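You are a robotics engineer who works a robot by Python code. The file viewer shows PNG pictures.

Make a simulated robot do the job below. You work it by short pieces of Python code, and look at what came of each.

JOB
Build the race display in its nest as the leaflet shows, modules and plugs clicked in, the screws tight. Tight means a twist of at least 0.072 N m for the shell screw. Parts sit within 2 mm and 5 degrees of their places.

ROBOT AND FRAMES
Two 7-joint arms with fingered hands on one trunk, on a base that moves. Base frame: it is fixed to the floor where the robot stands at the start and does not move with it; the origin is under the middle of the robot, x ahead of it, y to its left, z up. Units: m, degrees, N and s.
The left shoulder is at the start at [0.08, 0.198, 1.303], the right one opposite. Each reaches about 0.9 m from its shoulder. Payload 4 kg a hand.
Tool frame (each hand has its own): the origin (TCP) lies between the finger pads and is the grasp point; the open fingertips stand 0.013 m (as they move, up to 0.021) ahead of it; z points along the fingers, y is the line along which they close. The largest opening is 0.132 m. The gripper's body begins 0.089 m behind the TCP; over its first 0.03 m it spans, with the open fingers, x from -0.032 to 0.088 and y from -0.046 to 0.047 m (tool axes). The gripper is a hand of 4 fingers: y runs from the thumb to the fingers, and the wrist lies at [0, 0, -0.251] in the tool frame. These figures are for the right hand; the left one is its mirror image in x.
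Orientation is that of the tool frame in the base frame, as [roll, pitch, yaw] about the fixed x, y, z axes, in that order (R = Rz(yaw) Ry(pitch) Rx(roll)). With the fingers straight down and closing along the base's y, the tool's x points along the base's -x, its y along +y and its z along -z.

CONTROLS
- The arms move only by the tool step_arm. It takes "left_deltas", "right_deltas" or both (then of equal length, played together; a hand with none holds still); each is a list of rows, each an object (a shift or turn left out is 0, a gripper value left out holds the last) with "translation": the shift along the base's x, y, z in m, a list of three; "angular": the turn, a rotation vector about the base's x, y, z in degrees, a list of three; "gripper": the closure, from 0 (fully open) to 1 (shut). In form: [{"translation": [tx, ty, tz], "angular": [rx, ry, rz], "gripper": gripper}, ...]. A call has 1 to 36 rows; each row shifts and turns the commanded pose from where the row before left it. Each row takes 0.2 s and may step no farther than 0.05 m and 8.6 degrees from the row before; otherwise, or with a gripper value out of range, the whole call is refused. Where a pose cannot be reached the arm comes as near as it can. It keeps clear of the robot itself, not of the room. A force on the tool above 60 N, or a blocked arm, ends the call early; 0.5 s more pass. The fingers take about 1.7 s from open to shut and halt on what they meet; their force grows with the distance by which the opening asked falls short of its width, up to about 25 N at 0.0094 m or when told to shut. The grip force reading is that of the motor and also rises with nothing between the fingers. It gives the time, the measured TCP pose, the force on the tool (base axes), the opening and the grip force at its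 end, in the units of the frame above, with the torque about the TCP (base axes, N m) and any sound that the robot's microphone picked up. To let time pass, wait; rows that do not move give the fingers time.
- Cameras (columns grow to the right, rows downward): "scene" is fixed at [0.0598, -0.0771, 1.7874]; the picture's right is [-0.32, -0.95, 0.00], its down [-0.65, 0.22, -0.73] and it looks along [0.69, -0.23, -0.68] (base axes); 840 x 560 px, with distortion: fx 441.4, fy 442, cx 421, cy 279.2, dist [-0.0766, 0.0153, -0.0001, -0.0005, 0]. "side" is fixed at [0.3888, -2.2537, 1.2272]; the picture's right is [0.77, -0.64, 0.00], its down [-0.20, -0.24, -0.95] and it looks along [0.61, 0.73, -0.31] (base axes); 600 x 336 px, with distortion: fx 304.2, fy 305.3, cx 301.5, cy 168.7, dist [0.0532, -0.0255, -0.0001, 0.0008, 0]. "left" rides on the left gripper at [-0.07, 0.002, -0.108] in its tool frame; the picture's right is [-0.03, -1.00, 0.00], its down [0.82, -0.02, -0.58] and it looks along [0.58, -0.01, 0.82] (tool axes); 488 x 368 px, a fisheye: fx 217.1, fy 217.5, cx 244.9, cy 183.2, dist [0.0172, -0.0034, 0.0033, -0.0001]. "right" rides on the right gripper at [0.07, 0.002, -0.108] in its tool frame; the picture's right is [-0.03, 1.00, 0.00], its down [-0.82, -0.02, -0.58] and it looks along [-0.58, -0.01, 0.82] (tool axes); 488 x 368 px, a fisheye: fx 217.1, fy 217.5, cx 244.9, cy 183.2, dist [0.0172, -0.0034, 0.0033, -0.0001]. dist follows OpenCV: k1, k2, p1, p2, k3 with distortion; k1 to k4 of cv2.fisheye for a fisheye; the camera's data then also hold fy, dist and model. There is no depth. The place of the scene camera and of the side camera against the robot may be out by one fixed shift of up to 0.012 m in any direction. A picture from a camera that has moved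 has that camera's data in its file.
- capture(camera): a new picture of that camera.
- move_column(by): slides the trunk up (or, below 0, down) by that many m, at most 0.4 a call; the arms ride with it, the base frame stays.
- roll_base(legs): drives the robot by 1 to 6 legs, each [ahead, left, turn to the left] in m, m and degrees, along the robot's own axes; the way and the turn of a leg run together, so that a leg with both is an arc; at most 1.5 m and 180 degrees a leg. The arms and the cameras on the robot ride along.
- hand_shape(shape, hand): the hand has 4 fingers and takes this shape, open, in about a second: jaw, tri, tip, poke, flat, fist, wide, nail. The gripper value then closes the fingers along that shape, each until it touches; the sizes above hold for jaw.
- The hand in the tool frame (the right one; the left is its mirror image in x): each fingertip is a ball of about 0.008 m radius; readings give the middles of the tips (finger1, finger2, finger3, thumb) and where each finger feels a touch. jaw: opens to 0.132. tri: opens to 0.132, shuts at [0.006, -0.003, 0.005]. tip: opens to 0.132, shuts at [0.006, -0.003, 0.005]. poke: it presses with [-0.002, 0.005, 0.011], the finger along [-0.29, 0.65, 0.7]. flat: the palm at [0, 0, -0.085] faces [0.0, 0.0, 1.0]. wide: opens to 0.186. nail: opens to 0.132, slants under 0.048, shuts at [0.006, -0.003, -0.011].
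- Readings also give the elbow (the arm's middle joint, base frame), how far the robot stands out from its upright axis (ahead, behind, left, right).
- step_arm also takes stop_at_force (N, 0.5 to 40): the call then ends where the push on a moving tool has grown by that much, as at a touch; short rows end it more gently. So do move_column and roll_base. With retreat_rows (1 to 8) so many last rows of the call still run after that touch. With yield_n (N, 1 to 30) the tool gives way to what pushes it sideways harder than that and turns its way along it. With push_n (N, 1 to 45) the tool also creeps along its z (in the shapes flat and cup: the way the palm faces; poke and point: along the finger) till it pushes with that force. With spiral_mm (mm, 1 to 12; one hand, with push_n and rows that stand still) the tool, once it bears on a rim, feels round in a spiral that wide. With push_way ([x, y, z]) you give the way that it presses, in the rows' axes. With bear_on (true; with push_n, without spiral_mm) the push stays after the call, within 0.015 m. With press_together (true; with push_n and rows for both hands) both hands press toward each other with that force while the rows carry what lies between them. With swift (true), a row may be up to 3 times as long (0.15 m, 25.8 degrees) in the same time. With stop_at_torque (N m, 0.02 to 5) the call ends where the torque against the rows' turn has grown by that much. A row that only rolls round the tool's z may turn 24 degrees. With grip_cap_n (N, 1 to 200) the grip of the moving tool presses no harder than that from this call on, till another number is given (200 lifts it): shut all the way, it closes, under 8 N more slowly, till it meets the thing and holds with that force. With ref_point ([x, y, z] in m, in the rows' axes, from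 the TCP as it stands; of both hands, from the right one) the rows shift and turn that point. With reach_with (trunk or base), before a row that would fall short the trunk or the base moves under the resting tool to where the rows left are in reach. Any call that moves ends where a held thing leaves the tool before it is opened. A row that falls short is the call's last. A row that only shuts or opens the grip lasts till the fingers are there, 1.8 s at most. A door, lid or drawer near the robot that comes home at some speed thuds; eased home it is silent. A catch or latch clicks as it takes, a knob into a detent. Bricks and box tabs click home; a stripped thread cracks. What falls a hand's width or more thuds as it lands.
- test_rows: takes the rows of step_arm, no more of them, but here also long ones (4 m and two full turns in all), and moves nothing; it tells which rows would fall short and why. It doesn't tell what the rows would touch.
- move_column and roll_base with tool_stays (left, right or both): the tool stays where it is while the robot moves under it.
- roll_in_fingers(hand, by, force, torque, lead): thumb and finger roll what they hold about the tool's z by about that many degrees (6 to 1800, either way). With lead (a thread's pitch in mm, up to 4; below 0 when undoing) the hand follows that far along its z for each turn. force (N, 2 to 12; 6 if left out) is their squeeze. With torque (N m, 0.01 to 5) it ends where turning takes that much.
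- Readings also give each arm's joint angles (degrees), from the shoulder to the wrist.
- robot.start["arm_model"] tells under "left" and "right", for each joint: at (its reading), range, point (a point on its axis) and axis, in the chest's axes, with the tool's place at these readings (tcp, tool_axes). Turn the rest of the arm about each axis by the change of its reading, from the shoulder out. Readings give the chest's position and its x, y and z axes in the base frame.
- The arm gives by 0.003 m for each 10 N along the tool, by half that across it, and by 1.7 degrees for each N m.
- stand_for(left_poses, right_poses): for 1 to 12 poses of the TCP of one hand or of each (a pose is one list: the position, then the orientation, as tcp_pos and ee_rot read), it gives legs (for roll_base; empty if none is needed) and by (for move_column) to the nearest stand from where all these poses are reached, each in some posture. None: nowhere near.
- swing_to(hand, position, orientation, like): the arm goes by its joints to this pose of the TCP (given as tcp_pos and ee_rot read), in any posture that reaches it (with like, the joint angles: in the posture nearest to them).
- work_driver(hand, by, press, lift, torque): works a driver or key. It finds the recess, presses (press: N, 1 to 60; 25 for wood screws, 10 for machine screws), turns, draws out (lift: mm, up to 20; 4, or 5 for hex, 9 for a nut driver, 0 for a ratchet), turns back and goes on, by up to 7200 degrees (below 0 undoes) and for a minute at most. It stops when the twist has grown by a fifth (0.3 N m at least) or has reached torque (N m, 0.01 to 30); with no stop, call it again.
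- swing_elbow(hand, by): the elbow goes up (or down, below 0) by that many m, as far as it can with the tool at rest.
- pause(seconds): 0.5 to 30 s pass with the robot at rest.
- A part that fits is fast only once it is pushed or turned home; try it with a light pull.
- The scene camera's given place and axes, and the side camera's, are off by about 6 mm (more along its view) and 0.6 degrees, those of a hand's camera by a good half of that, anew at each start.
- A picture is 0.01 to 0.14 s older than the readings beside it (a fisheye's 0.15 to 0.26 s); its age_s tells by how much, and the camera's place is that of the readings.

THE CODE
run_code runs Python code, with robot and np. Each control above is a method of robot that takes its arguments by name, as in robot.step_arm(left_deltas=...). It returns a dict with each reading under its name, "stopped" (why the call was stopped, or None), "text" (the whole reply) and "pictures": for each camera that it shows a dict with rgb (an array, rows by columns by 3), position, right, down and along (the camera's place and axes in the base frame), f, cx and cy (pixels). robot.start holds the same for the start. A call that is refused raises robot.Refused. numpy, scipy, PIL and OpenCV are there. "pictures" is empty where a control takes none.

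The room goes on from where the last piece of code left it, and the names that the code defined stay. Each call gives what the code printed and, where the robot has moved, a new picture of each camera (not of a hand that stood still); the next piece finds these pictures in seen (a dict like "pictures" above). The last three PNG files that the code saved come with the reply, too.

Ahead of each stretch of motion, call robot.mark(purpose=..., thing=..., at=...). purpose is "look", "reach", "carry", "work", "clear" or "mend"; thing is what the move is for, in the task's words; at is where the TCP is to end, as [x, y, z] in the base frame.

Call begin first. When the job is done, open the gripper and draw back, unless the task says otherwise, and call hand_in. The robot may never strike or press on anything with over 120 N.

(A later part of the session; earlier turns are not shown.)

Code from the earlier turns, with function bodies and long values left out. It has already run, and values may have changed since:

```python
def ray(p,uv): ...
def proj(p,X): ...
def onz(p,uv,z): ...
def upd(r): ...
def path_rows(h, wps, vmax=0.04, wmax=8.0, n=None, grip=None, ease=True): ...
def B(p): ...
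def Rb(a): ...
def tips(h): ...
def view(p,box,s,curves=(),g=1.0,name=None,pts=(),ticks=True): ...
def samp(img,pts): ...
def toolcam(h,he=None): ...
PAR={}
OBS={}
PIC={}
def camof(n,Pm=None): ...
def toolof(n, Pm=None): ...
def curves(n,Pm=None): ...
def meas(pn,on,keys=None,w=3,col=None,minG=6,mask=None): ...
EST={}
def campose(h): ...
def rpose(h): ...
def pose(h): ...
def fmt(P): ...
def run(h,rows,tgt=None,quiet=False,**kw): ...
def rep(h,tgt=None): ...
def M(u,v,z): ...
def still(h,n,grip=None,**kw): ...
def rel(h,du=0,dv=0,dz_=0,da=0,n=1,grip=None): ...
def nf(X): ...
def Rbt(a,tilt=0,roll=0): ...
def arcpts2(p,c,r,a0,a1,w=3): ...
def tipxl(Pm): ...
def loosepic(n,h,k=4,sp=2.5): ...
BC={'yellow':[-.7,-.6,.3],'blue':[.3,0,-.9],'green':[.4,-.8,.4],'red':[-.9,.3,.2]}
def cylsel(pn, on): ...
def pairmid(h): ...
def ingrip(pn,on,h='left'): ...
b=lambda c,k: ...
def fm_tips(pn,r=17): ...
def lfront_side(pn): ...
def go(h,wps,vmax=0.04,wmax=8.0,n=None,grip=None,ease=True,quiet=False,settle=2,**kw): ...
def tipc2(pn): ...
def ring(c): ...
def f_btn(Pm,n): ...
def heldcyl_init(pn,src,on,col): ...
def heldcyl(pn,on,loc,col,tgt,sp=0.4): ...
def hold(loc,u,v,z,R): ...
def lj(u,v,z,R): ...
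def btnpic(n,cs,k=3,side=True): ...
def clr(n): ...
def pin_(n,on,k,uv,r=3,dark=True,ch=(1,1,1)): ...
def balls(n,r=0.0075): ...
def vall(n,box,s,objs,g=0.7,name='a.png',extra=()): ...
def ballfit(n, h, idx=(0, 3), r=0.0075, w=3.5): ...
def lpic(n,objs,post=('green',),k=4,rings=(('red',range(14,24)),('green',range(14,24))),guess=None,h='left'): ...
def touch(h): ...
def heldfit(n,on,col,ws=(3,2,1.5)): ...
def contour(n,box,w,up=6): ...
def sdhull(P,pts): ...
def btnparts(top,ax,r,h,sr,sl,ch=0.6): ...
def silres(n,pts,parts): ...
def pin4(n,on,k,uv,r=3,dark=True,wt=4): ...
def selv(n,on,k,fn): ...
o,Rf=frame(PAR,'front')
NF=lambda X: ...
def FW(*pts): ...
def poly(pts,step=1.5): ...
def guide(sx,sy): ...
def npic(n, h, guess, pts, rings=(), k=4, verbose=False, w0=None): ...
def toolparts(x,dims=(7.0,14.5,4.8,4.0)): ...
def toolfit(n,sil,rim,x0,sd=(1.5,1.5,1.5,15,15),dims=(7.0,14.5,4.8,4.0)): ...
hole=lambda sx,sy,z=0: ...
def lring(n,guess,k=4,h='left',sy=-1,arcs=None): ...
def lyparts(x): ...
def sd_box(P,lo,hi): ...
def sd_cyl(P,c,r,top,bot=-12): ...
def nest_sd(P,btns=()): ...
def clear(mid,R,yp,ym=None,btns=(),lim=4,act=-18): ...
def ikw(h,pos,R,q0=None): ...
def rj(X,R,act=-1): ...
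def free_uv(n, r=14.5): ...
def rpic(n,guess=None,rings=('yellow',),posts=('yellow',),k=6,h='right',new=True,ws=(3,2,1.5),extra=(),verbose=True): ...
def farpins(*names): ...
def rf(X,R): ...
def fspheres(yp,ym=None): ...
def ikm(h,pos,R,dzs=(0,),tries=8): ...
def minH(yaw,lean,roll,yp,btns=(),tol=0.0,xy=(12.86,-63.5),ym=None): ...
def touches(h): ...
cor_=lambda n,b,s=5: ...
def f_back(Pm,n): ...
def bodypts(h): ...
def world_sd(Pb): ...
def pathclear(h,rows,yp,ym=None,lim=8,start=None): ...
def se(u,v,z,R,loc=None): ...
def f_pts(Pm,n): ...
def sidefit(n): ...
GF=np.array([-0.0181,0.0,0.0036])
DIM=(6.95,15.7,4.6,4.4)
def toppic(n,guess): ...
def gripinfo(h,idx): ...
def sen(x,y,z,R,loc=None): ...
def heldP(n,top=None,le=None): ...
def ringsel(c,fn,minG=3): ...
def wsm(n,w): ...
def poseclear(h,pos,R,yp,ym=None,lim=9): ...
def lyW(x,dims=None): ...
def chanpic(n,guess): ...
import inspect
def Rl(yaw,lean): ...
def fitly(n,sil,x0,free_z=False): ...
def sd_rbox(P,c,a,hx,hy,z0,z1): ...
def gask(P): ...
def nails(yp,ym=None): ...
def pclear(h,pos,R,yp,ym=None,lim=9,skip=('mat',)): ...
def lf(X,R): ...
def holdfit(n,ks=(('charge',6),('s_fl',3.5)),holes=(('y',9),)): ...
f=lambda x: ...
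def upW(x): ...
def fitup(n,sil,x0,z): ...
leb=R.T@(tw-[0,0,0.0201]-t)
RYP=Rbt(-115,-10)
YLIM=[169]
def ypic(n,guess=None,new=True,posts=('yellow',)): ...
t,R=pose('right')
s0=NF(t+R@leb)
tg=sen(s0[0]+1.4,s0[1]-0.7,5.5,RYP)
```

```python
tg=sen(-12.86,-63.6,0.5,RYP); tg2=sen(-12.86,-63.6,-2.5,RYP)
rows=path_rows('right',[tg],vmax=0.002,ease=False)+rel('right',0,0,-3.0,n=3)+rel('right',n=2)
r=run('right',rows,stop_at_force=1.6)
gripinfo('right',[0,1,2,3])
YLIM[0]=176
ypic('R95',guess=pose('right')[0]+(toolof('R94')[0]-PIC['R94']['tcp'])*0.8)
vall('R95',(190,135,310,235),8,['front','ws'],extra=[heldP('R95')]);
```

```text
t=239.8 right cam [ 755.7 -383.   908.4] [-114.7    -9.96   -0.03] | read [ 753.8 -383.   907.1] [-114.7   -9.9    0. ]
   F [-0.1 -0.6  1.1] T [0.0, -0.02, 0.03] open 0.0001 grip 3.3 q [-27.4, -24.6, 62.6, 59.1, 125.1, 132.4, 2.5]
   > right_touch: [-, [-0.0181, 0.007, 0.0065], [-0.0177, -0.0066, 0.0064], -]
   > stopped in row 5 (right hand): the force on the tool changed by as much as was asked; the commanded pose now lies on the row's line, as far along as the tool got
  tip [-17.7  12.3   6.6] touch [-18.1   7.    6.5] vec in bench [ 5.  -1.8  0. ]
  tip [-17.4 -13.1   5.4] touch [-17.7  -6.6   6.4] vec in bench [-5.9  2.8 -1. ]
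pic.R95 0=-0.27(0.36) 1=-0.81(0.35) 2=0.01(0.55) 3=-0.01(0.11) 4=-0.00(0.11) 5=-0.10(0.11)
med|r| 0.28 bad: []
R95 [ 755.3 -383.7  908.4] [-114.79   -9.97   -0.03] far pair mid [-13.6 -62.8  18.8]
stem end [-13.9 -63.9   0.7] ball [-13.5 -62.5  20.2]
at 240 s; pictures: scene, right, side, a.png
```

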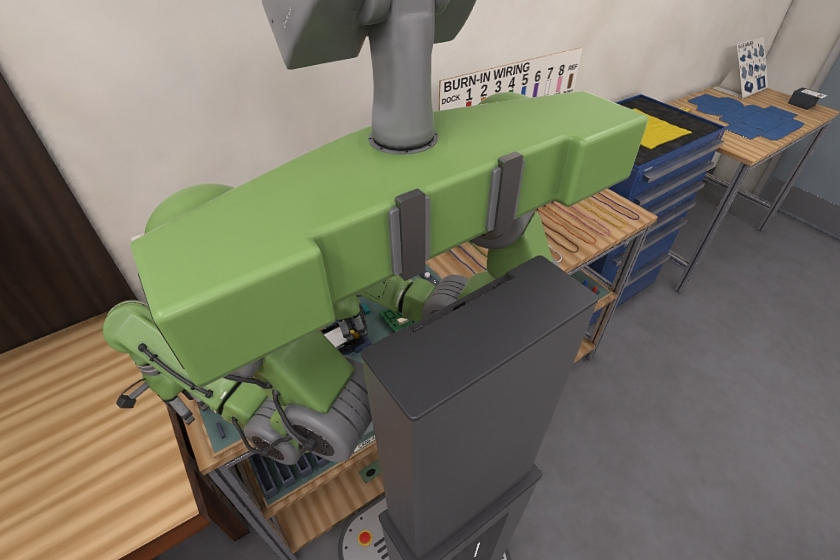

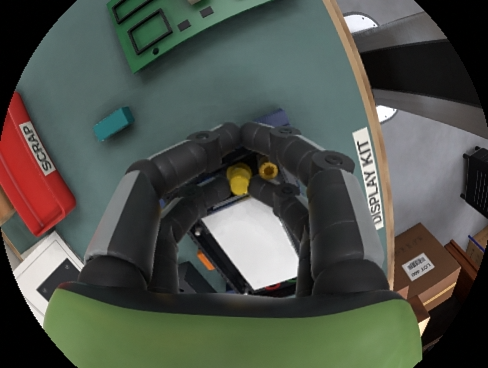

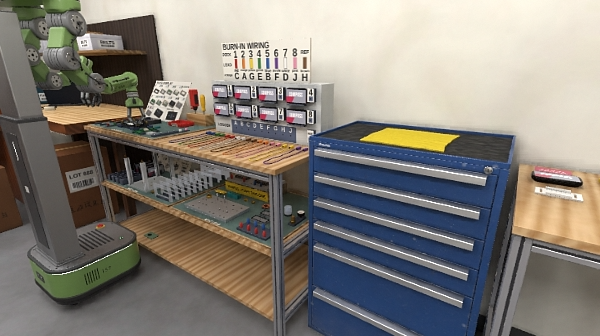

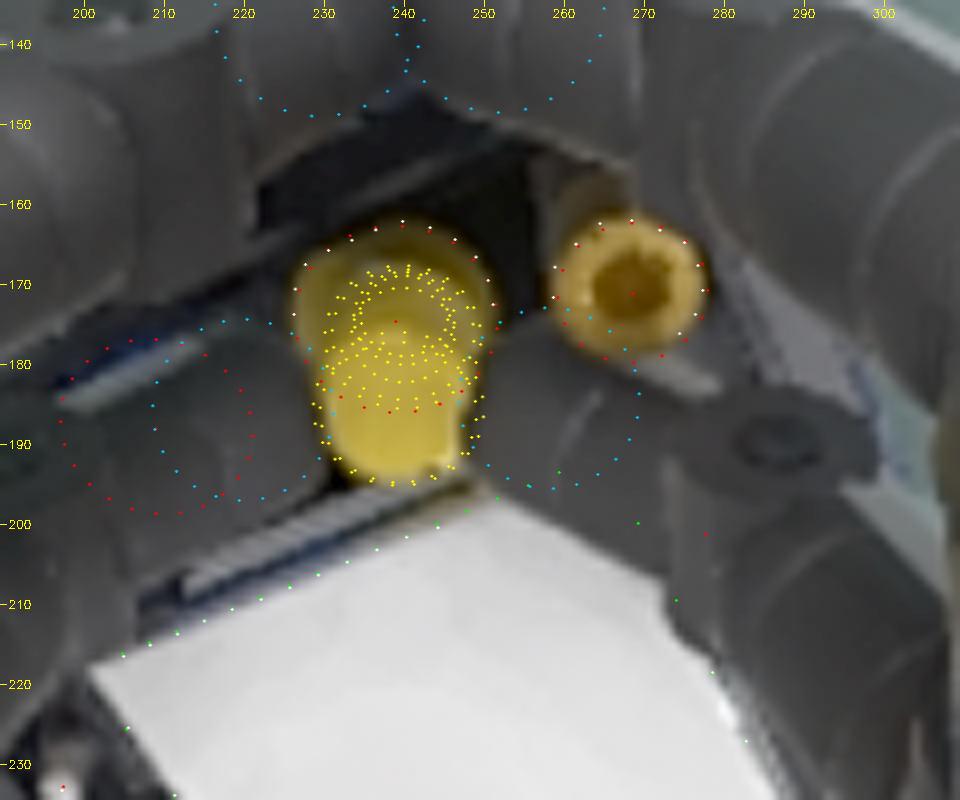

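```python
r=run('right',rel('right',0.5,0.1,-0.6)+rel('right',0,0,-2.0,n=2)+rel('right',n=3),stop_at_force=2.8)
gripinfo('right',[0,1,2,3])
YLIM[0]=178
ypic('R96',guess=pose('right')[0]+(toolof('R95')[0]-PIC['R95']['tcp'])*0.8)
vall('R96',(190,135,310,235),8,['front','ws'],extra=[heldP('R96')]);
```

```text
t=241.4 right cam [ 756.3 -383.8  906.7] [-114.69   -9.88    0.02] | read [ 755.9 -383.   904.9] [-114.7   -9.9    0. ]
   F [-0.9  0.2  0.5] T [0.01, -0.01, 0.03] open 0.0001 grip 2.3 q [-27.3, -24.5, 62.2, 59.1, 125.4, 132.0, 2.6]
   > left_mean force: [-1.02, 0.62, 0.24]
   > right_mean force: [0.84, -2.1, 1.89]
   > right_touch: [-, [-0.0181, 0.0074, 0.0074], [-0.0172, -0.0074, 0.0064], -]
   > stopped in row 5 (right hand): the force on the tool changed by as much as was asked; the commanded pose now lies on the row's line, as far along as the tool got
  tip [-17.7  12.3   6.6] touch [-18.1   7.4   7.4] vec in bench [ 4.6 -1.8 -0.9]
  tip [-17.4 -13.1   5.4] touch [-17.2  -7.4   6.4] vec in bench [-5.3  2.  -1. ]
pic.R96 0=-0.56(0.34) 1=-0.38(0.34) 2=-0.43(0.56) 3=-0.02(0.11) 4=0.01(0.11) 5=-0.06(0.11)
med|r| 0.18 bad: []
R96 [ 755.7 -384.1  906.3] [-114.75   -9.9     0.02] far pair mid [-13.2 -63.1  16.7]
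stem end [-13.5 -64.3  -1.5] ball [-13.1 -62.8  18. ]
at 241 s; pictures: scene, side, a.png
```

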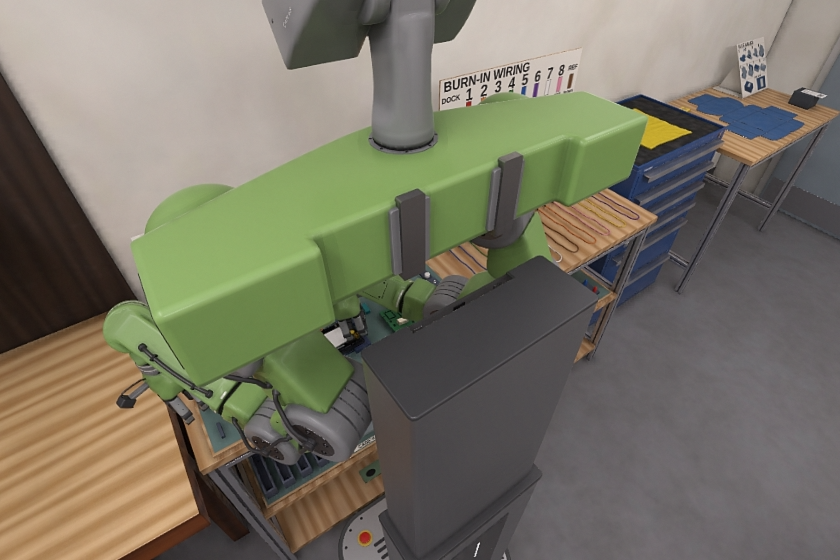

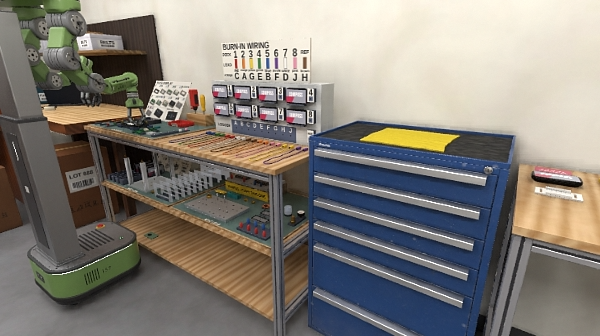

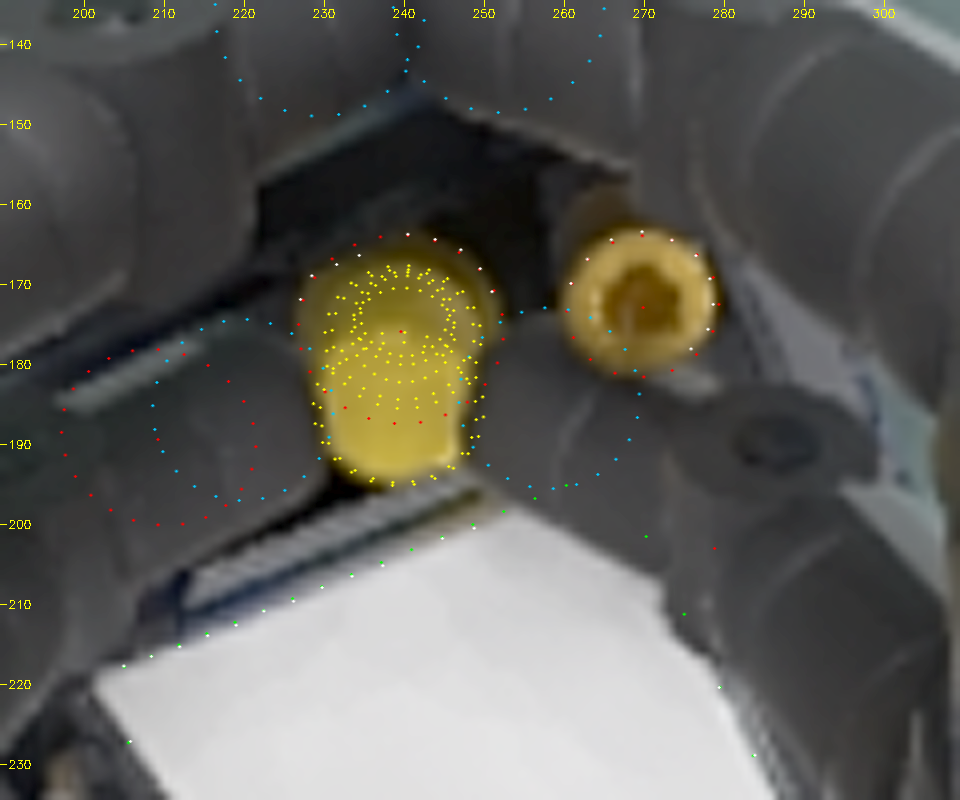

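```python
robot.mark(purpose='clear',thing='yellow button',at=(pose('right')[0]+[0,0,0.03]).tolist())
r=still('right',3,grip=0.878)
gripinfo('right',[0,1,2,3]); print(tips('right'))
ypic('R97',guess=pose('right')[0]+(toolof('R96')[0]-PIC['R96']['tcp'])*0.8)
def seated(c,h=0): 
    sx,sy={'blue':(1,-1),'yellow':(-1,-1),'red':(1,1),'green':(-1,1)}[c]; return np.vstack(btnparts(FW((sx*12.86,sy*63.5,15.7+h))[0],-Rf[:,2],*DIM))[::2]
vall('R97',(190,135,310,235),8,['front'],extra=[seated('yellow')]);
```

```text
t=242.9 right cam [ 756.5 -384.1  906.6] [-114.64   -9.9     0.09] | read [ 755.4 -383.5  905.3] [-114.6   -9.9    0.1]
   F [ 0.6 -1.3  0.8] T [0.0, -0.05, 0.08] open 0.0169 grip 0.1 q [-27.2, -24.4, 62.1, 59.1, 125.4, 131.9, 2.6]
   > left_mean force: [-0.09, -0.04, 0.05]
   > right_mean force: [0.52, -0.43, 0.73]
   > right_touch: [-, [-0.0232, 0.0205, 0.0101], [-0.0143, -0.0152, 0.0124], -]
  tip [-17.9  15.3   4.8] touch [-23.2  20.5  10.1] vec in bench [-2.9  6.1 -6.1]
  tip [-18.2 -15.1   4.3] touch [-14.3 -15.2  12.4] vec in bench [-2.1 -4.8 -7.3]
[[ 0.018   0.016   0.0048]
 [-0.0179  0.0153  0.0048]
 [-0.0182 -0.0151  0.0043]
 [ 0.0183 -0.0158  0.005 ]]
pic.R97 0=0.45(0.34) 1=-0.68(0.34) 2=-0.66(0.56) 3=-0.02(0.11) 4=-0.01(0.11) 5=0.01(0.11)
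med|r| 0.24 bad: []
R97 [ 756.8 -384.9  905.9] [-114.63   -9.92    0.1 ] far pair mid [-12.1 -64.   16.3]
stem end [-12.4 -65.1  -1.8] ball [-12.  -63.7  17.7]
at 243 s; pictures: scene, right, side, a.png
```

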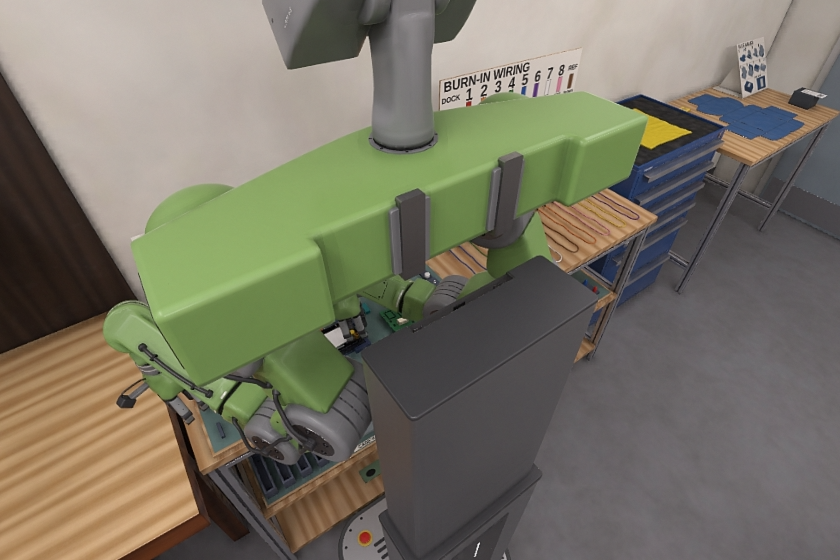

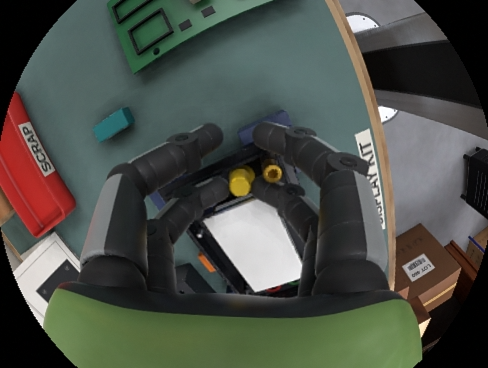

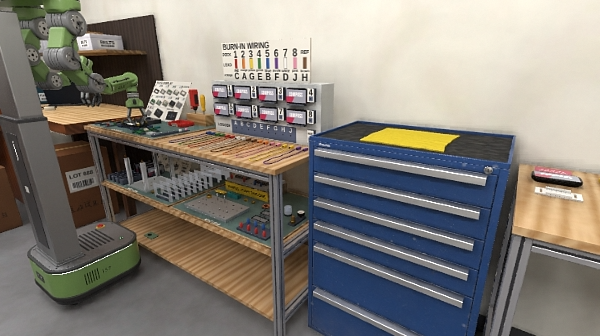

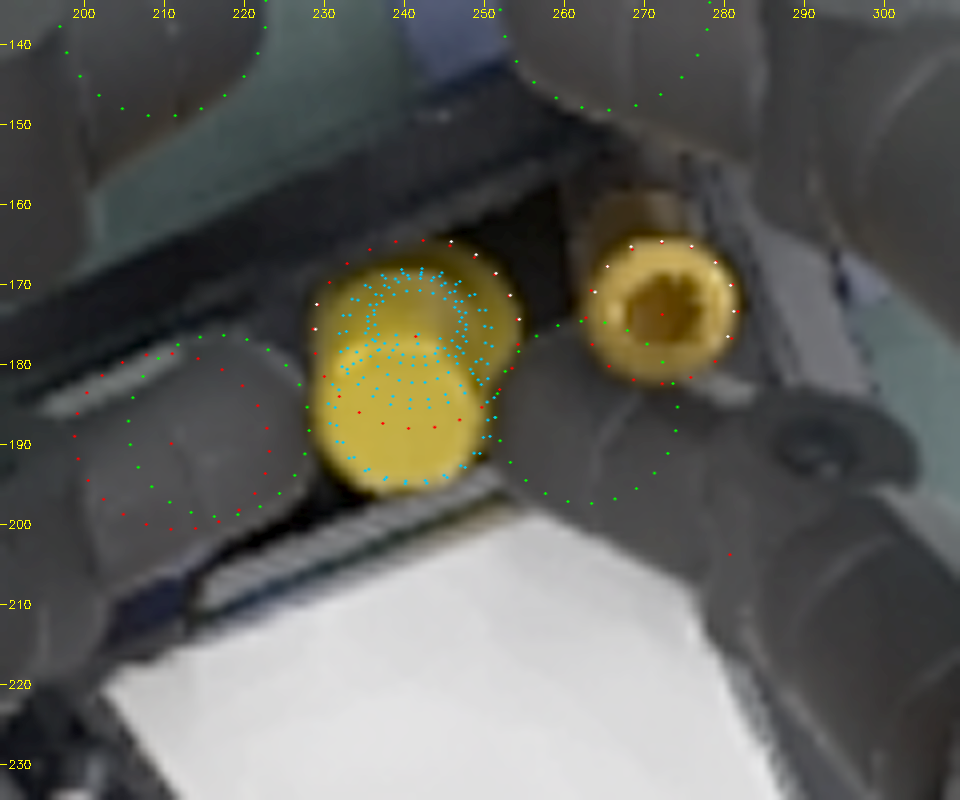

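```python
r=run('right',rel('right',0,0.2,3)+rel('right',0,0.6,7)+rel('right',0,1,12)+rel('right',0,0,10)+rel('right',n=2))
YLIM[0]=160
n='R98'; rpic(n,guess=pose('right')[0]+(toolof('R97')[0]-PIC['R97']['tcp'])*0.8,rings=(),posts=('yellow',),extra=[wsm,farpins('n_blue','n_red')])
vall(n,(190,125,290,205),10,['front'],extra=[seated('yellow')[::2],seated('blue')[::2]]);
view(PIC[n],(190,125,290,205),10,[],g=0.7,name='b.png');
```

```text
t=244.3 right cam [ 755.7 -382.8  938.1] [-114.73   -9.95    0.06] | read [ 755.7 -381.9  937. ] [-114.7   -9.9    0. ]
   F [-0.7 -0.3  0. ] T [0.0, -0.03, 0.0] open 0.0162 grip 0.1 q [-27.4, -26.6, 68.5, 58.6, 120.8, 138.4, -2.1]
   > left_mean force: [0.28, 0.39, -0.05]
   > right_mean force: [-0.41, 0.72, 0.65]
pic.R98 0=1.24(0.46) 1=0.81(0.46) 2=-0.19(0.67) 3=-0.00(0.11) 4=-0.02(0.12) 5=0.00(0.11)
med|r| 0.15 bad: []
R98 [ 757.1 -382.4  937.9] [-114.73   -9.95    0.08] far pair mid [-11.8 -61.5  48.4]
at 244 s; pictures: scene, right, side, a.png, b.png
```

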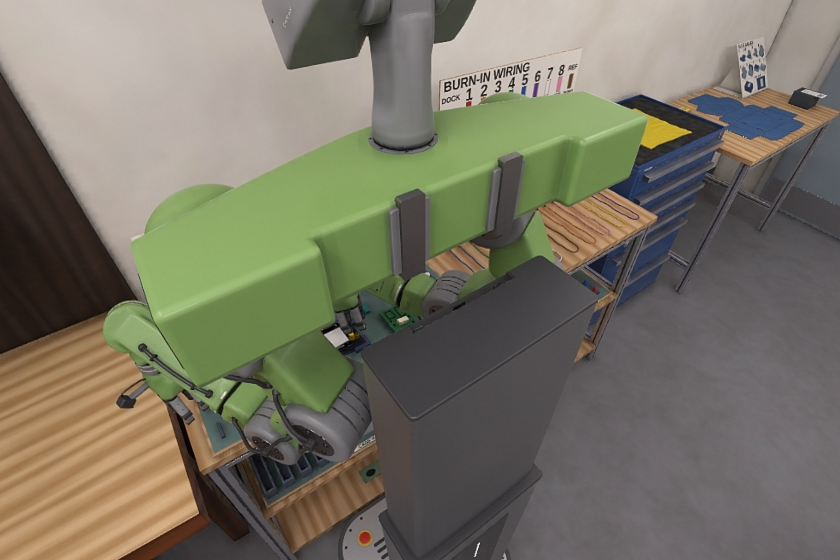

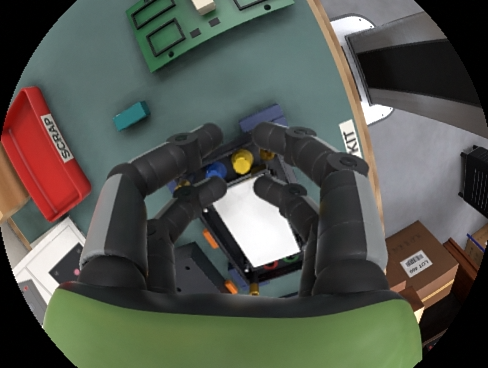

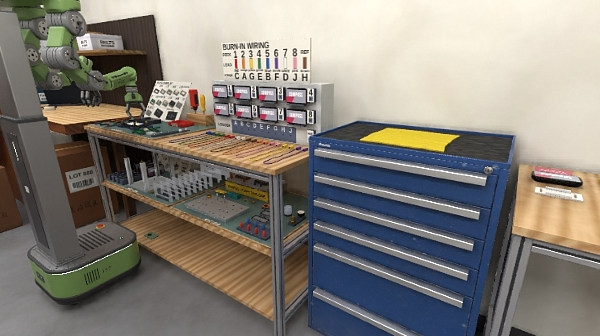

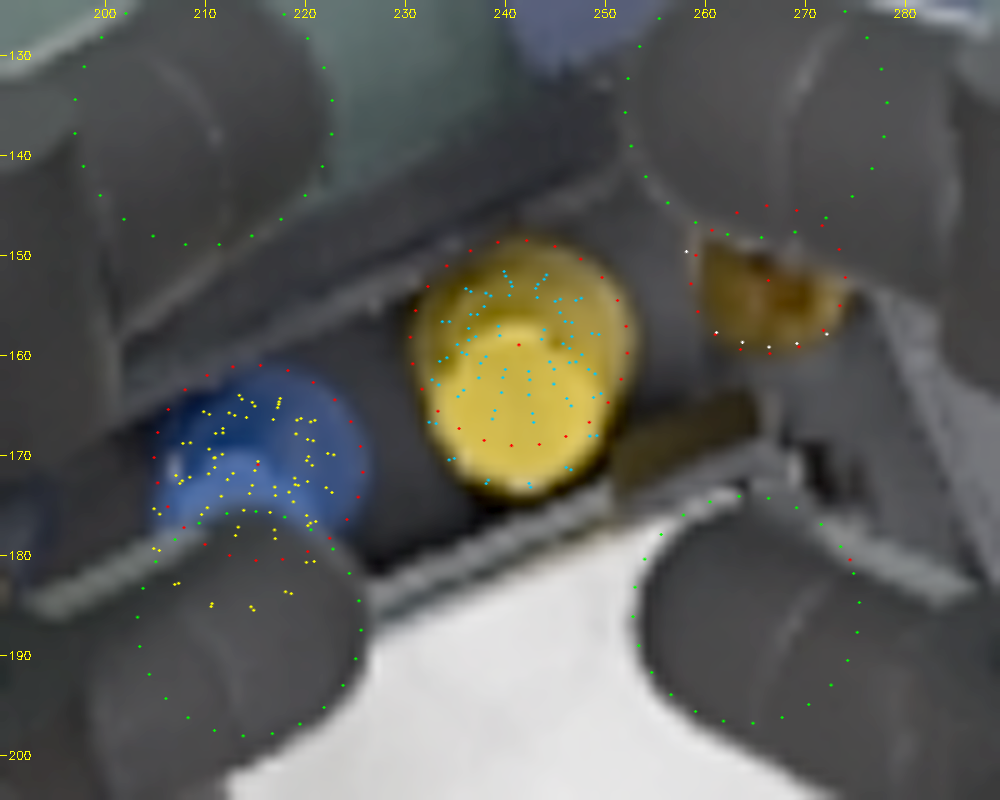

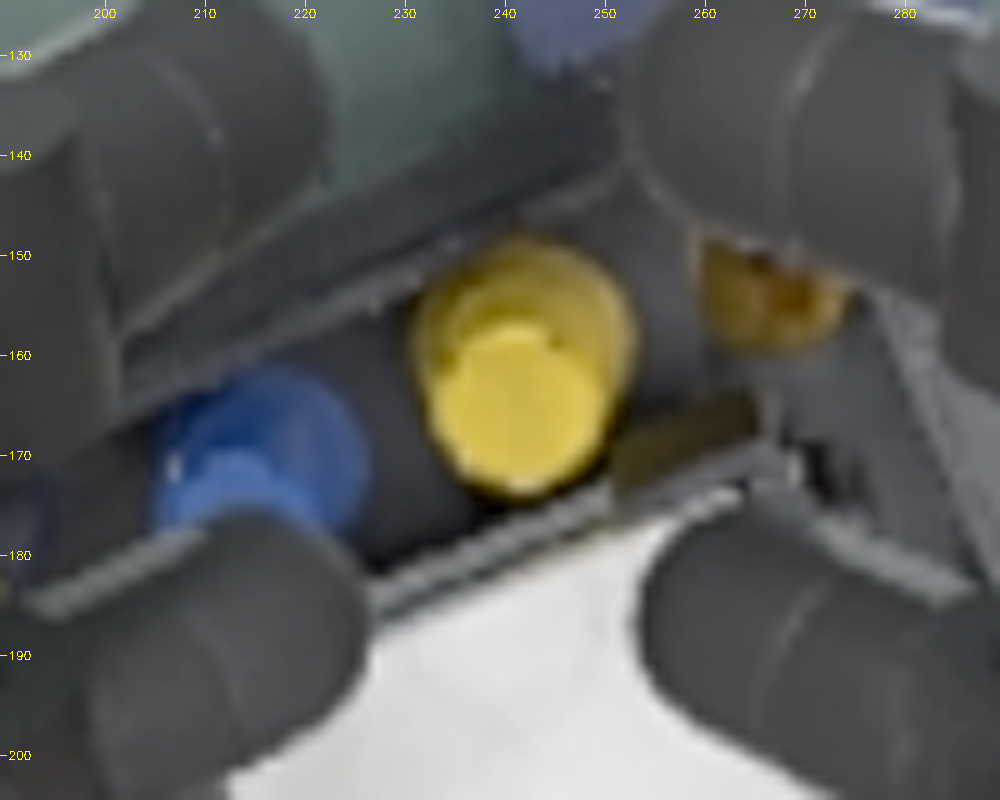

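```python
GL=np.array([0.018,0,0.0028])
RG=Rbt(-75,10)
print(fmt(pose('left')),fmt(rpose('left')))
wl=[lf(M(728,-110,950),RG),lf(M(733.9,-145.5,915),RG),lf(M(733.9,-145.5,903),RG)]
wr=[(M(745,-420,975),Rbt(-105,-5)),(M(722,-503,985),Rb(-90))]
print(pclear('left',lf(M(733.9,-145.5,890.5),RG)[0],RG,18.5,18.5,lim=15))
ikm('left',*wl[-1]); ikm('right',*wr[-1]); ikm('left',*lf(FW((-12.86,63.5,15))[0],RG)); ikm('left',*lf(FW((12.86,63.5,18))[0],Rbt(-115,10)))
for yaw in (-75,-105):
  for xy in ((-12.86,63.5),(12.86,63.5)): print(yaw,xy,clear((xy[0],xy[1],16),Rbt(yaw,10),12.7,7,lim=5,act=18))
for yaw in (-65,-115):
  for xy in ((-12.86,63.5),(12.86,63.5)): print(yaw,xy,clear((xy[0],xy[1],20),Rbt(yaw,10),12.7,7,btns=[(-xy[0],63.5)],lim=5,act=18))
```

```text
[702.2  32.9 994.4] [-69.92  -0.21  -0.26] [704.8  32.9 995.6] [-69.8  -0.3  -0.1]
{'holder': 1.3, 'green': 3.3, 'red': 3.3}
   dz 0 [-10, -30, 47, 87, 118, 137, -30] err 0.0 margin 26.6 j 6
   dz 0 [-2, -46, 70, 87, 123, 144, -55] err 0.0 margin 19.7 j 2
   dz 0 [-25, -18, 44, 76, 119, 139, -16] err 0.0 margin 25.0 j 6
   dz 0 [-24, -18, 46, 73, 125, 127, -48] err 0.0 margin 37.2 j 6
-75 (-12.86, 63.5) {'post': 0.3, 'guide': 0.3, 'stack': 3.5, 'lip': 1.6}
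-75 (12.86, 63.5) {'post': -11.4, 'stack': 3.5, 'lip': 1.6}
-105 (-12.86, 63.5) {'post': -11.0, 'stack': 3.8, 'lip': 1.8}
-105 (12.86, 63.5) {'post': -0.1, 'guide': 0.5, 'stack': 3.8, 'lip': 1.8}
-65 (-12.86, 63.5) {'post': 3.3, 'pin': 4.0, 'guide': 1.0, 'stack': 3.7, 'lip': 2.7, 'btn0': 1.8}
-65 (12.86, 63.5) {'post': -10.9, 'stack': 3.7, 'lip': 2.7, 'btn0': 1.9}
-115 (-12.86, 63.5) {'post': -11.0, 'stack': 3.9, 'lip': 2.8, 'btn0': 1.7}
-115 (12.86, 63.5) {'post': 3.0, 'pin': 4.2, 'guide': 1.1, 'stack': 3.9, 'lip': 2.8, 'btn0': 1.7}
at 244 s; pictures: none, as the robot has not moved
```

```python
RG=Rbt(-73,10)
wl=[lf(M(728,-105,950),RG),lf(M(733.9,-145.5,918),RG),lf(M(733.9,-145.5,903),RG)]
n_=max(len(path_rows('left',wl,0.025)),len(path_rows('right',wr,0.025)))
a=path_rows('left',wl,0.025,n=n_,grip=0.85)+rel('left',n=2); b=path_rows('right',wr,0.025,n=n_,grip=0.8)+rel('right',n=2)
print(n_,pathclear('left',a,19,19,lim=15),pathclear('right',b,21,21,lim=15))
robot.mark(purpose='reach',thing='green button',at=lf(M(733.9,-145.5,890.5),RG)[0].tolist())
r=upd(robot.step_arm(left_deltas=a,right_deltas=b,grip_cap_n=200))
for h in ('left','right'): EST[h]=campose(h); rep(h)
n='L21'; clr(n); loosepic(n,'left',4,2.0); clr('R99'); loosepic('R99','right',6,2.0)
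vall(n,(140,90,350,300),5,['front','ws','hold','bgreen','bred']);
```

```text
9 {'green': (6.7, 8, 0), 'red': (10.0, 8, 0)} {'post': (13.3, 0, 0)}
t=246.6 left cam [ 729.4 -129.7  909.9] [-72.91   9.83   0.1 ] | read [ 731.  -129.2  909.3] [-72.9   9.8   0. ]
   F [-0.   0.3 -0.3] T [0.01, 0.03, -0.01] open 0.018 grip 0.1 q [-9.9, -29.1, 44.5, 88.2, 118.5, 137.6, -27.9]
   > left_mean force: [-0.07, 0.04, -0.34]
   > right_mean force: [-0.11, -0.38, 0.07]
t=246.6 right cam [ 720.3 -503.   984.8] [-89.86   0.18  -0.15] | read [ 720.1 -500.7  983.7] [-89.9   0.3  -0.2]
   F [-0.2 -0.1  0.2] T [-0.01, 0.01, -0.03] open 0.0259 grip 0.0 q [-2.2, -54.4, 81.3, 78.6, 130.8, 133.9, -47.2]
   > left_mean force: [-0.07, 0.04, -0.34]
   > right_mean force: [-0.11, -0.38, 0.07]
at 247 s; pictures: scene, right, left, side, a.png
```

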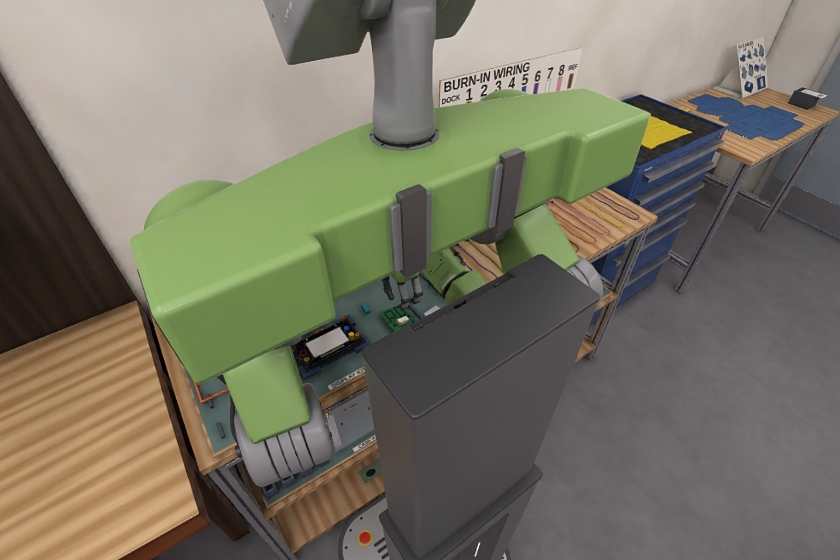

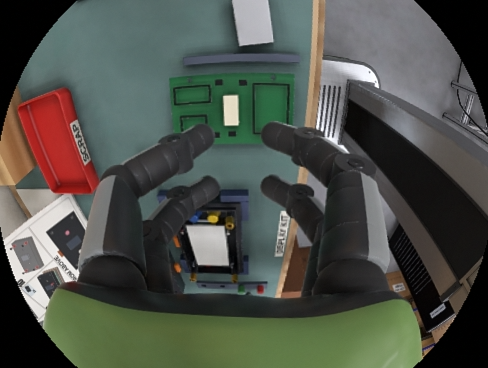

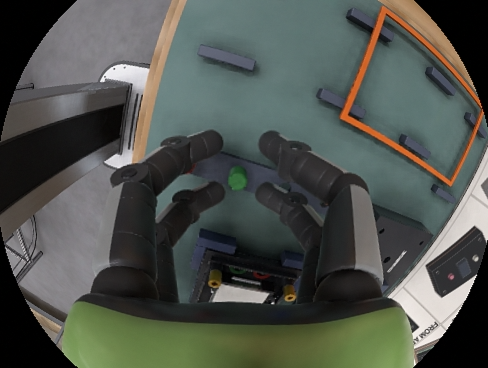

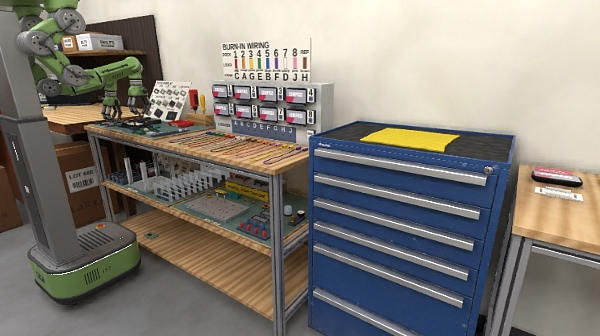

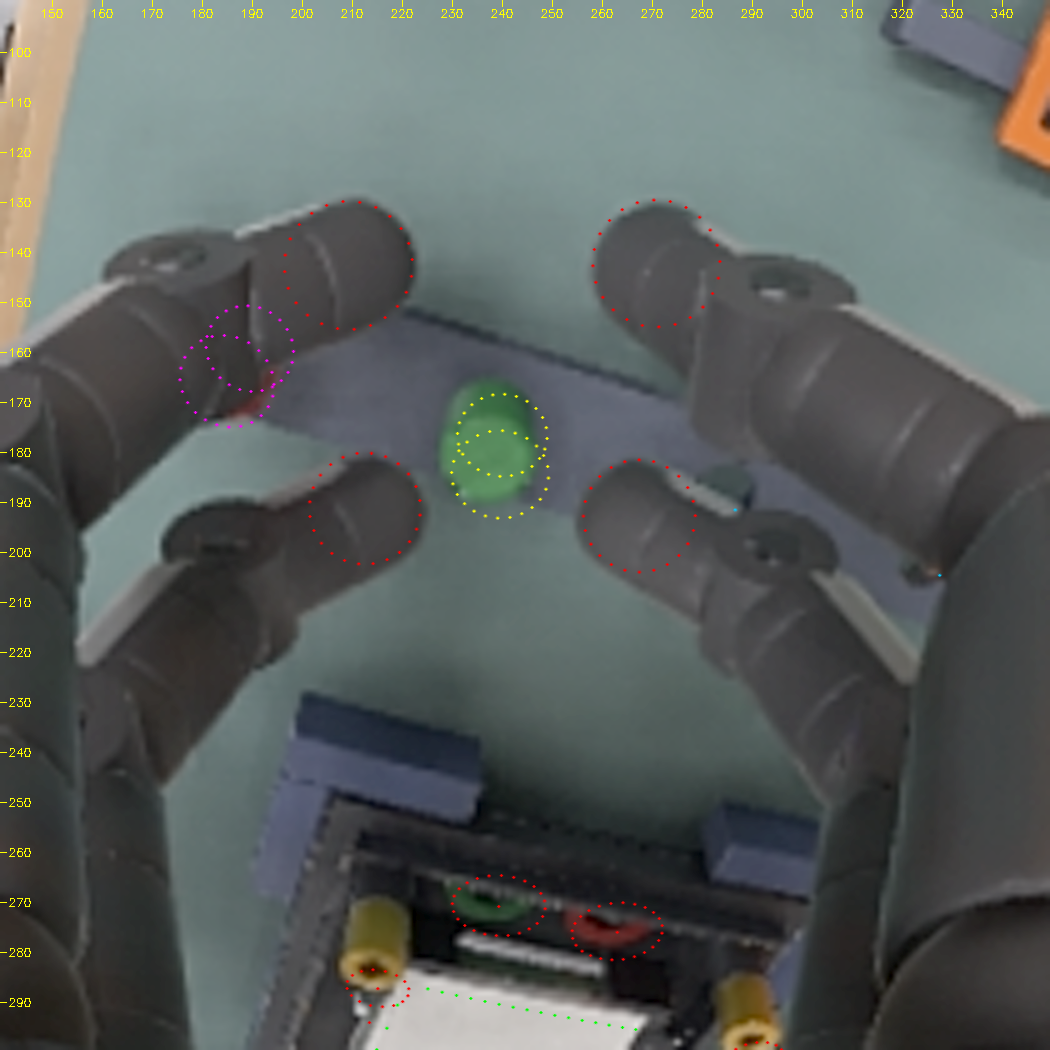

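```python
n='L21'
def wsm(n,w):
    p=PIC[n]; q=camof(n); lim=284 if p['hand']=='right' else 297
    meas(n,'ws',None,w,[-.58,-.58,-.58],25,mask=lambda uv:uv[:,1]<lim)
    for k in [k for k in OBS if k[0]==n and k[1]=='ws']:
        i,e,nr=OBS[k]; ins=samp(p['f32'],e-3*nr).mean(1)>150; out=samp(p['f32'],e+3*nr).mean(1)<150; ok=ins&out
        if ok.sum()>=2: OBS[k]=(i[ok],e[ok],nr[ok])
        else: del OBS[k]
def shiftpic(n,X,uv):
    # shift the picture's pose so that X projects to uv (keeping the depth)
    q=camof(n); d=ray(q,uv)[0]; k=np.linalg.norm(X-q['position']); sh=(X-(q['position']+k*d))*1000
    for i in range(3): PAR[f'pic.{n}.{i}']+=sh[i]
shiftpic(n,M(733.9,-145.5,891.5),(237.0,181.2))
def btnm(c):
    def e(n,w):
        far,near=cylsel(n,'b'+c); meas(n,'b'+c,[('c',far),('b',near)],w,BC[c],4)
    return e
rpic(n,new=False,h='left',rings=(),posts=('green',),extra=[wsm,btnm('green'),ringsel('green',lambda x,y:y>270),ringsel('red',lambda x,y:y>275)],ws=(2.5,2,1.5))
t,R=toolof(n); print('GL',np.round(B(t+R@GL)*1000,1))
sil=contour(n,(222,160,252,195),[-0.5,1,-0.5]); bt=fitup(n,sil,[734,-145.5],891.5)
print(proj(toolcam('left'),GL), [np.round(proj(toolcam('left'),x),1) for x in tips('left')])
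vall(n,(170,140,320,310),6,['front','ws','hold','bgreen']);
```

```text
pic.L21 0=1.91(0.38) 1=0.22(0.41) 2=3.27(0.56) 3=-0.02(0.11) 4=-0.04(0.11) 5=-0.06(0.10)
med|r| 0.15 bad: []
L21 [ 731.3 -130.1  913.2] [-72.96   9.8    0.13] far pair mid [-41.7 159.1  23.7]
GL [ 736.4 -146.6  907.4]
top [ 733.9 -146.5] 891.5 rms 0.39 mean -0.02
[[239.6635 194.0372]] [array([[209.2, 142.6]]), array([[212.5, 191.2]]), array([[267.4, 192.7]]), array([[270.8, 142.2]])]
at 247 s; pictures: a.png
```

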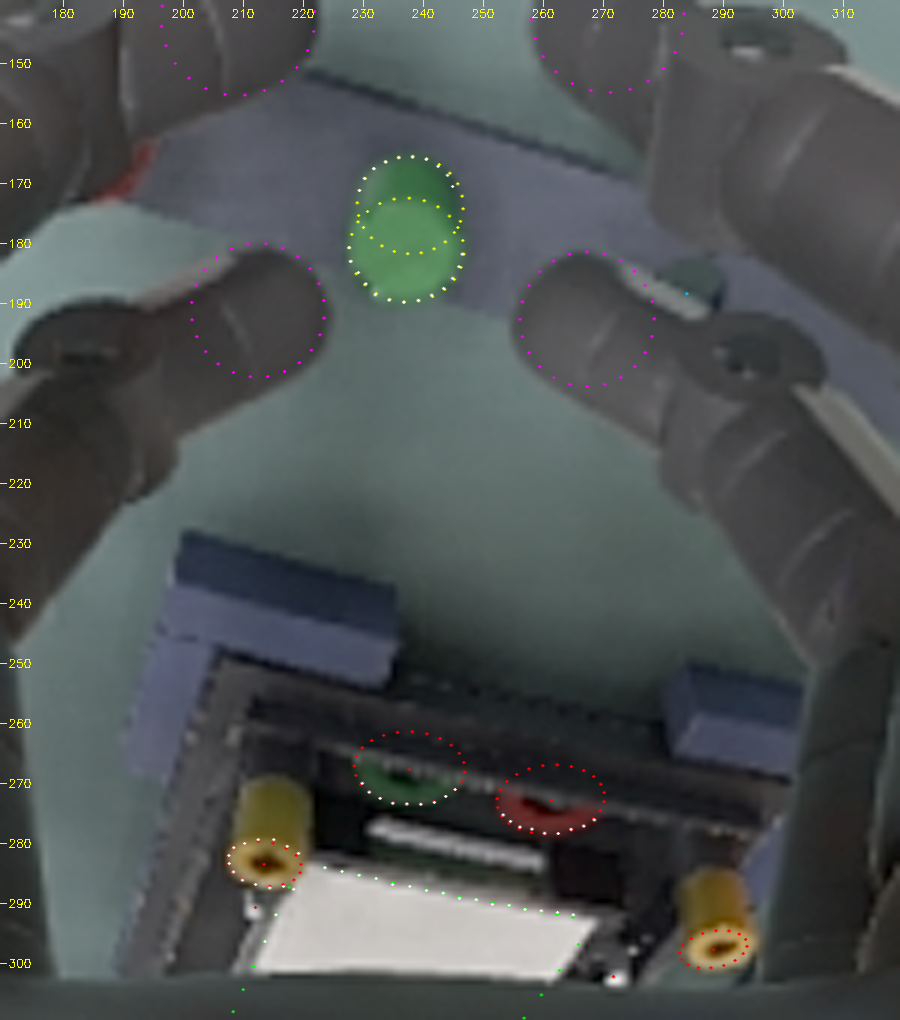

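```python
GL=np.array([0.0171,0,0.0038])
rows=path_rows('left',[lf(M(734.2,-146.2,900),RG),lf(M(734.2,-146.2,890),RG)],vmax=0.005,ease=False)+rel('left',0,0,-5,n=5)+rel('left',n=2)
r=run('left',rows,stop_at_force=2.2)
gripinfo('left',[0,1,2,3])
def gpic(n,prev,c='green',post='green'):
    rpic(n,guess=pose('left')[0]+(toolof(prev)[0]-PIC[prev]['tcp'])*0.9,h='left',rings=(),posts=(post,),extra=[wsm,ringsel('green',lambda x,y:y>proj(camof(n),curves('front')['green']).mean(0)[1]+2),ringsel('red',lambda x,y:y>proj(camof(n),curves('front')['red']).mean(0)[1]+2)]+([btnm(c)] if c else []),ws=(3,2,1.5))
    t,R=toolof(n); print('GL',np.round(B(t+R@GL)*1000,1))
n='L22'; gpic(n,'L21')
vall(n,(170,140,320,310),6,['front','ws','hold','bgreen']);
```

```text
t=248.4 left cam [ 729.  -131.5  892.6] [-73.04  10.3   -0.24] | read [ 729.1 -130.   892.8] [-73.   10.3  -0.3]
   F [0.3 0.3 1.7] T [0.01, -0.03, -0.02] open 0.0181 grip 0.1 q [-10.3, -27.5, 41.3, 87.4, 120.8, 134.3, -25.0]
   > left_touch: [-, [0.0228, 0.0167, 0.0147], [0.0234, -0.017, 0.0141], -]
   > stopped in row 6 (left hand): the force on the tool changed by as much as was asked; the commanded pose now lies on the row's line, as far along as the tool got
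  tip [18.1 18.4  5.2] touch [22.8 16.7 14.7] vec in bench [  2.4  -2.3 -10.2]
  tip [ 17.8 -18.5   4.7] touch [ 23.4 -17.   14.1] vec in bench [ -0.4  -4.1 -10.2]
pic.L22 0=0.89(0.35) 1=0.66(0.38) 2=4.32(0.53) 3=-0.06(0.11) 4=-0.07(0.11) 5=-0.06(0.11)
med|r| 0.22 bad: []
L22 [ 730.  -131.2  897. ] [-73.09  10.21  -0.22] far pair mid [-43.1 158.    7.3]
GL [ 734.7 -146.7  890.2]
at 248 s; pictures: scene, left, side, a.png
```

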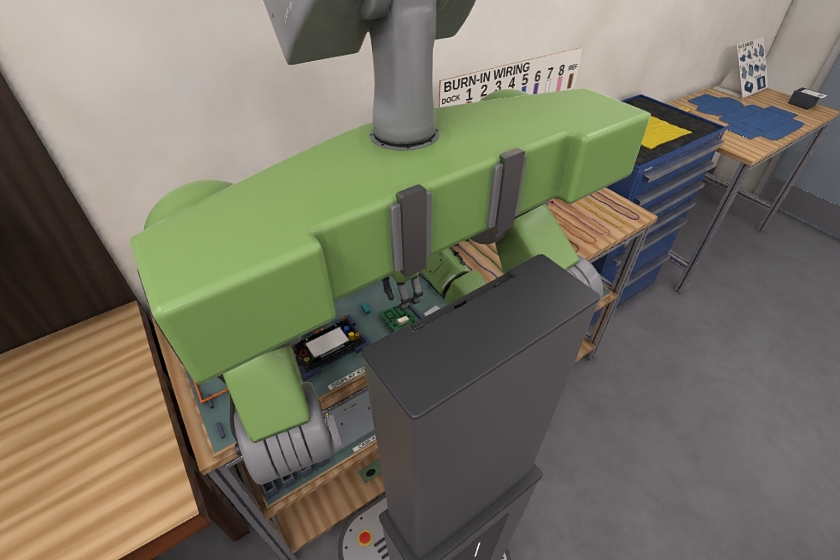

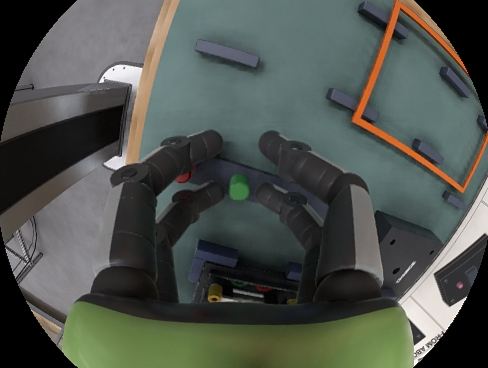

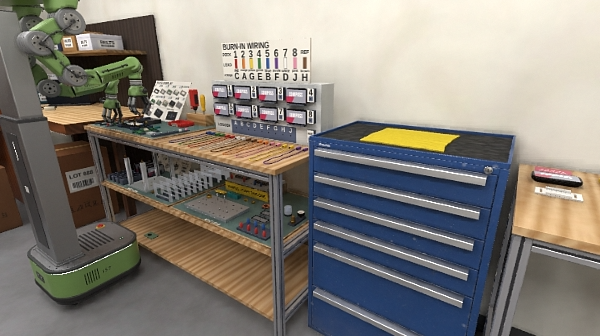

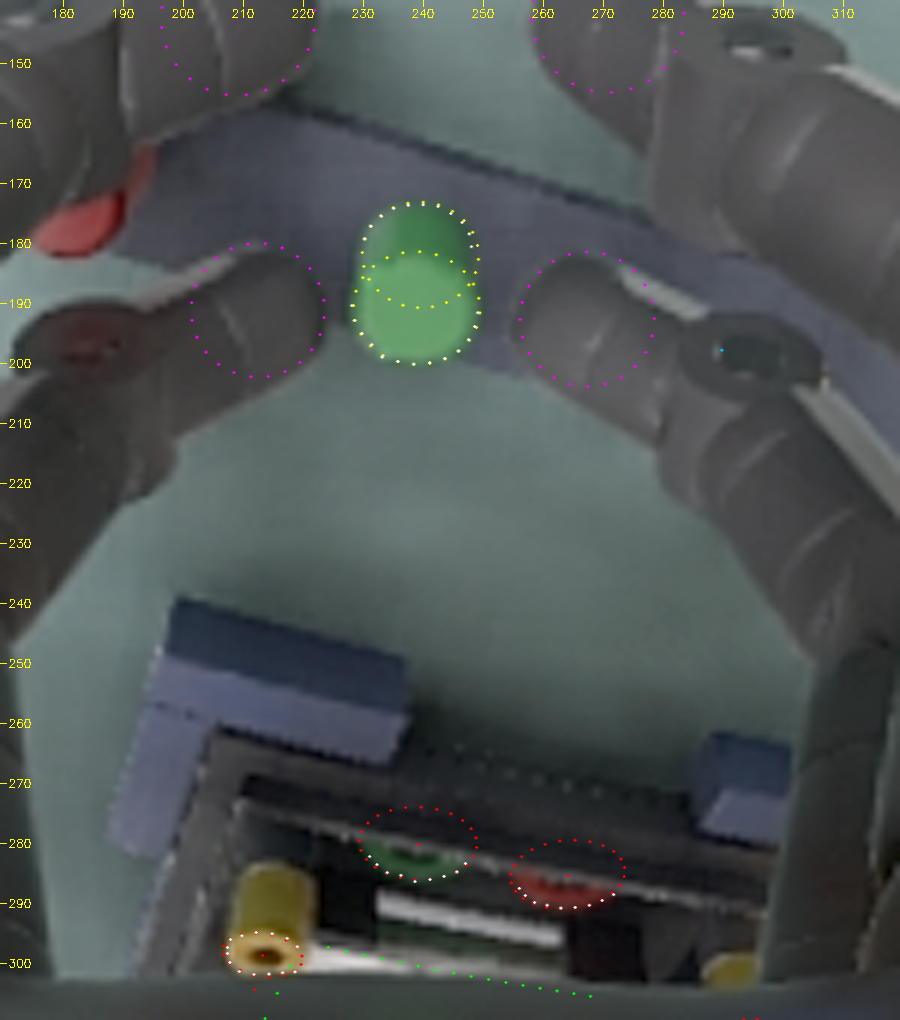

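```python
GL=np.array([0.0195,0,0.0069]); print(proj(toolcam('left'),GL))
t,R=toolof('L22'); g0=B(t+R@GL)*1000; bt=B(onz(camof('L22'),(239.0,190.7),0.8915))[0]*1000; print(np.round(g0,1),np.round(bt,1))
d=np.array([bt[0]-g0[0],bt[1]-g0[1],3.9])
r=run('left',rel('left',0,0.3*d[1],2.0)+rel('left',d[0],0.7*d[1],d[2]-2)+rel('left',n=2))
n='L23'; gpic(n,'L22')
vall(n,(200,160,280,220),10,['bgreen']);
```

```text
[[239.8076 192.0329]]
[ 735.2 -148.4  886.8] [ 733.8 -145.3  891.5]
t=249.2 left cam [ 728.2 -127.2  896.3] [-73.03  10.3   -0.16] | read [ 728.2 -126.8  898. ] [-73.   10.3  -0.3]
   F [0.1 0.5 0.4] T [0.0, 0.01, 0.04] open 0.0181 grip 0.1 q [-9.8, -28.4, 42.2, 87.9, 120.1, 135.2, -26.2]
   > left_mean force: [0.17, 0.12, 0.11]
   > right_mean force: [0.04, -0.74, 0.16]
pic.L23 0=0.26(0.37) 1=-0.42(0.40) 2=4.91(0.55) 3=-0.09(0.11) 4=-0.07(0.11) 5=-0.06(0.11)
med|r| 0.24 bad: []
L23 [ 728.3 -127.9  901.3] [-73.09  10.18  -0.15] far pair mid [-44.8 161.3  11.7]
GL [ 733.5 -145.1  891.1]
at 249 s; pictures: scene, left, side, a.png
```

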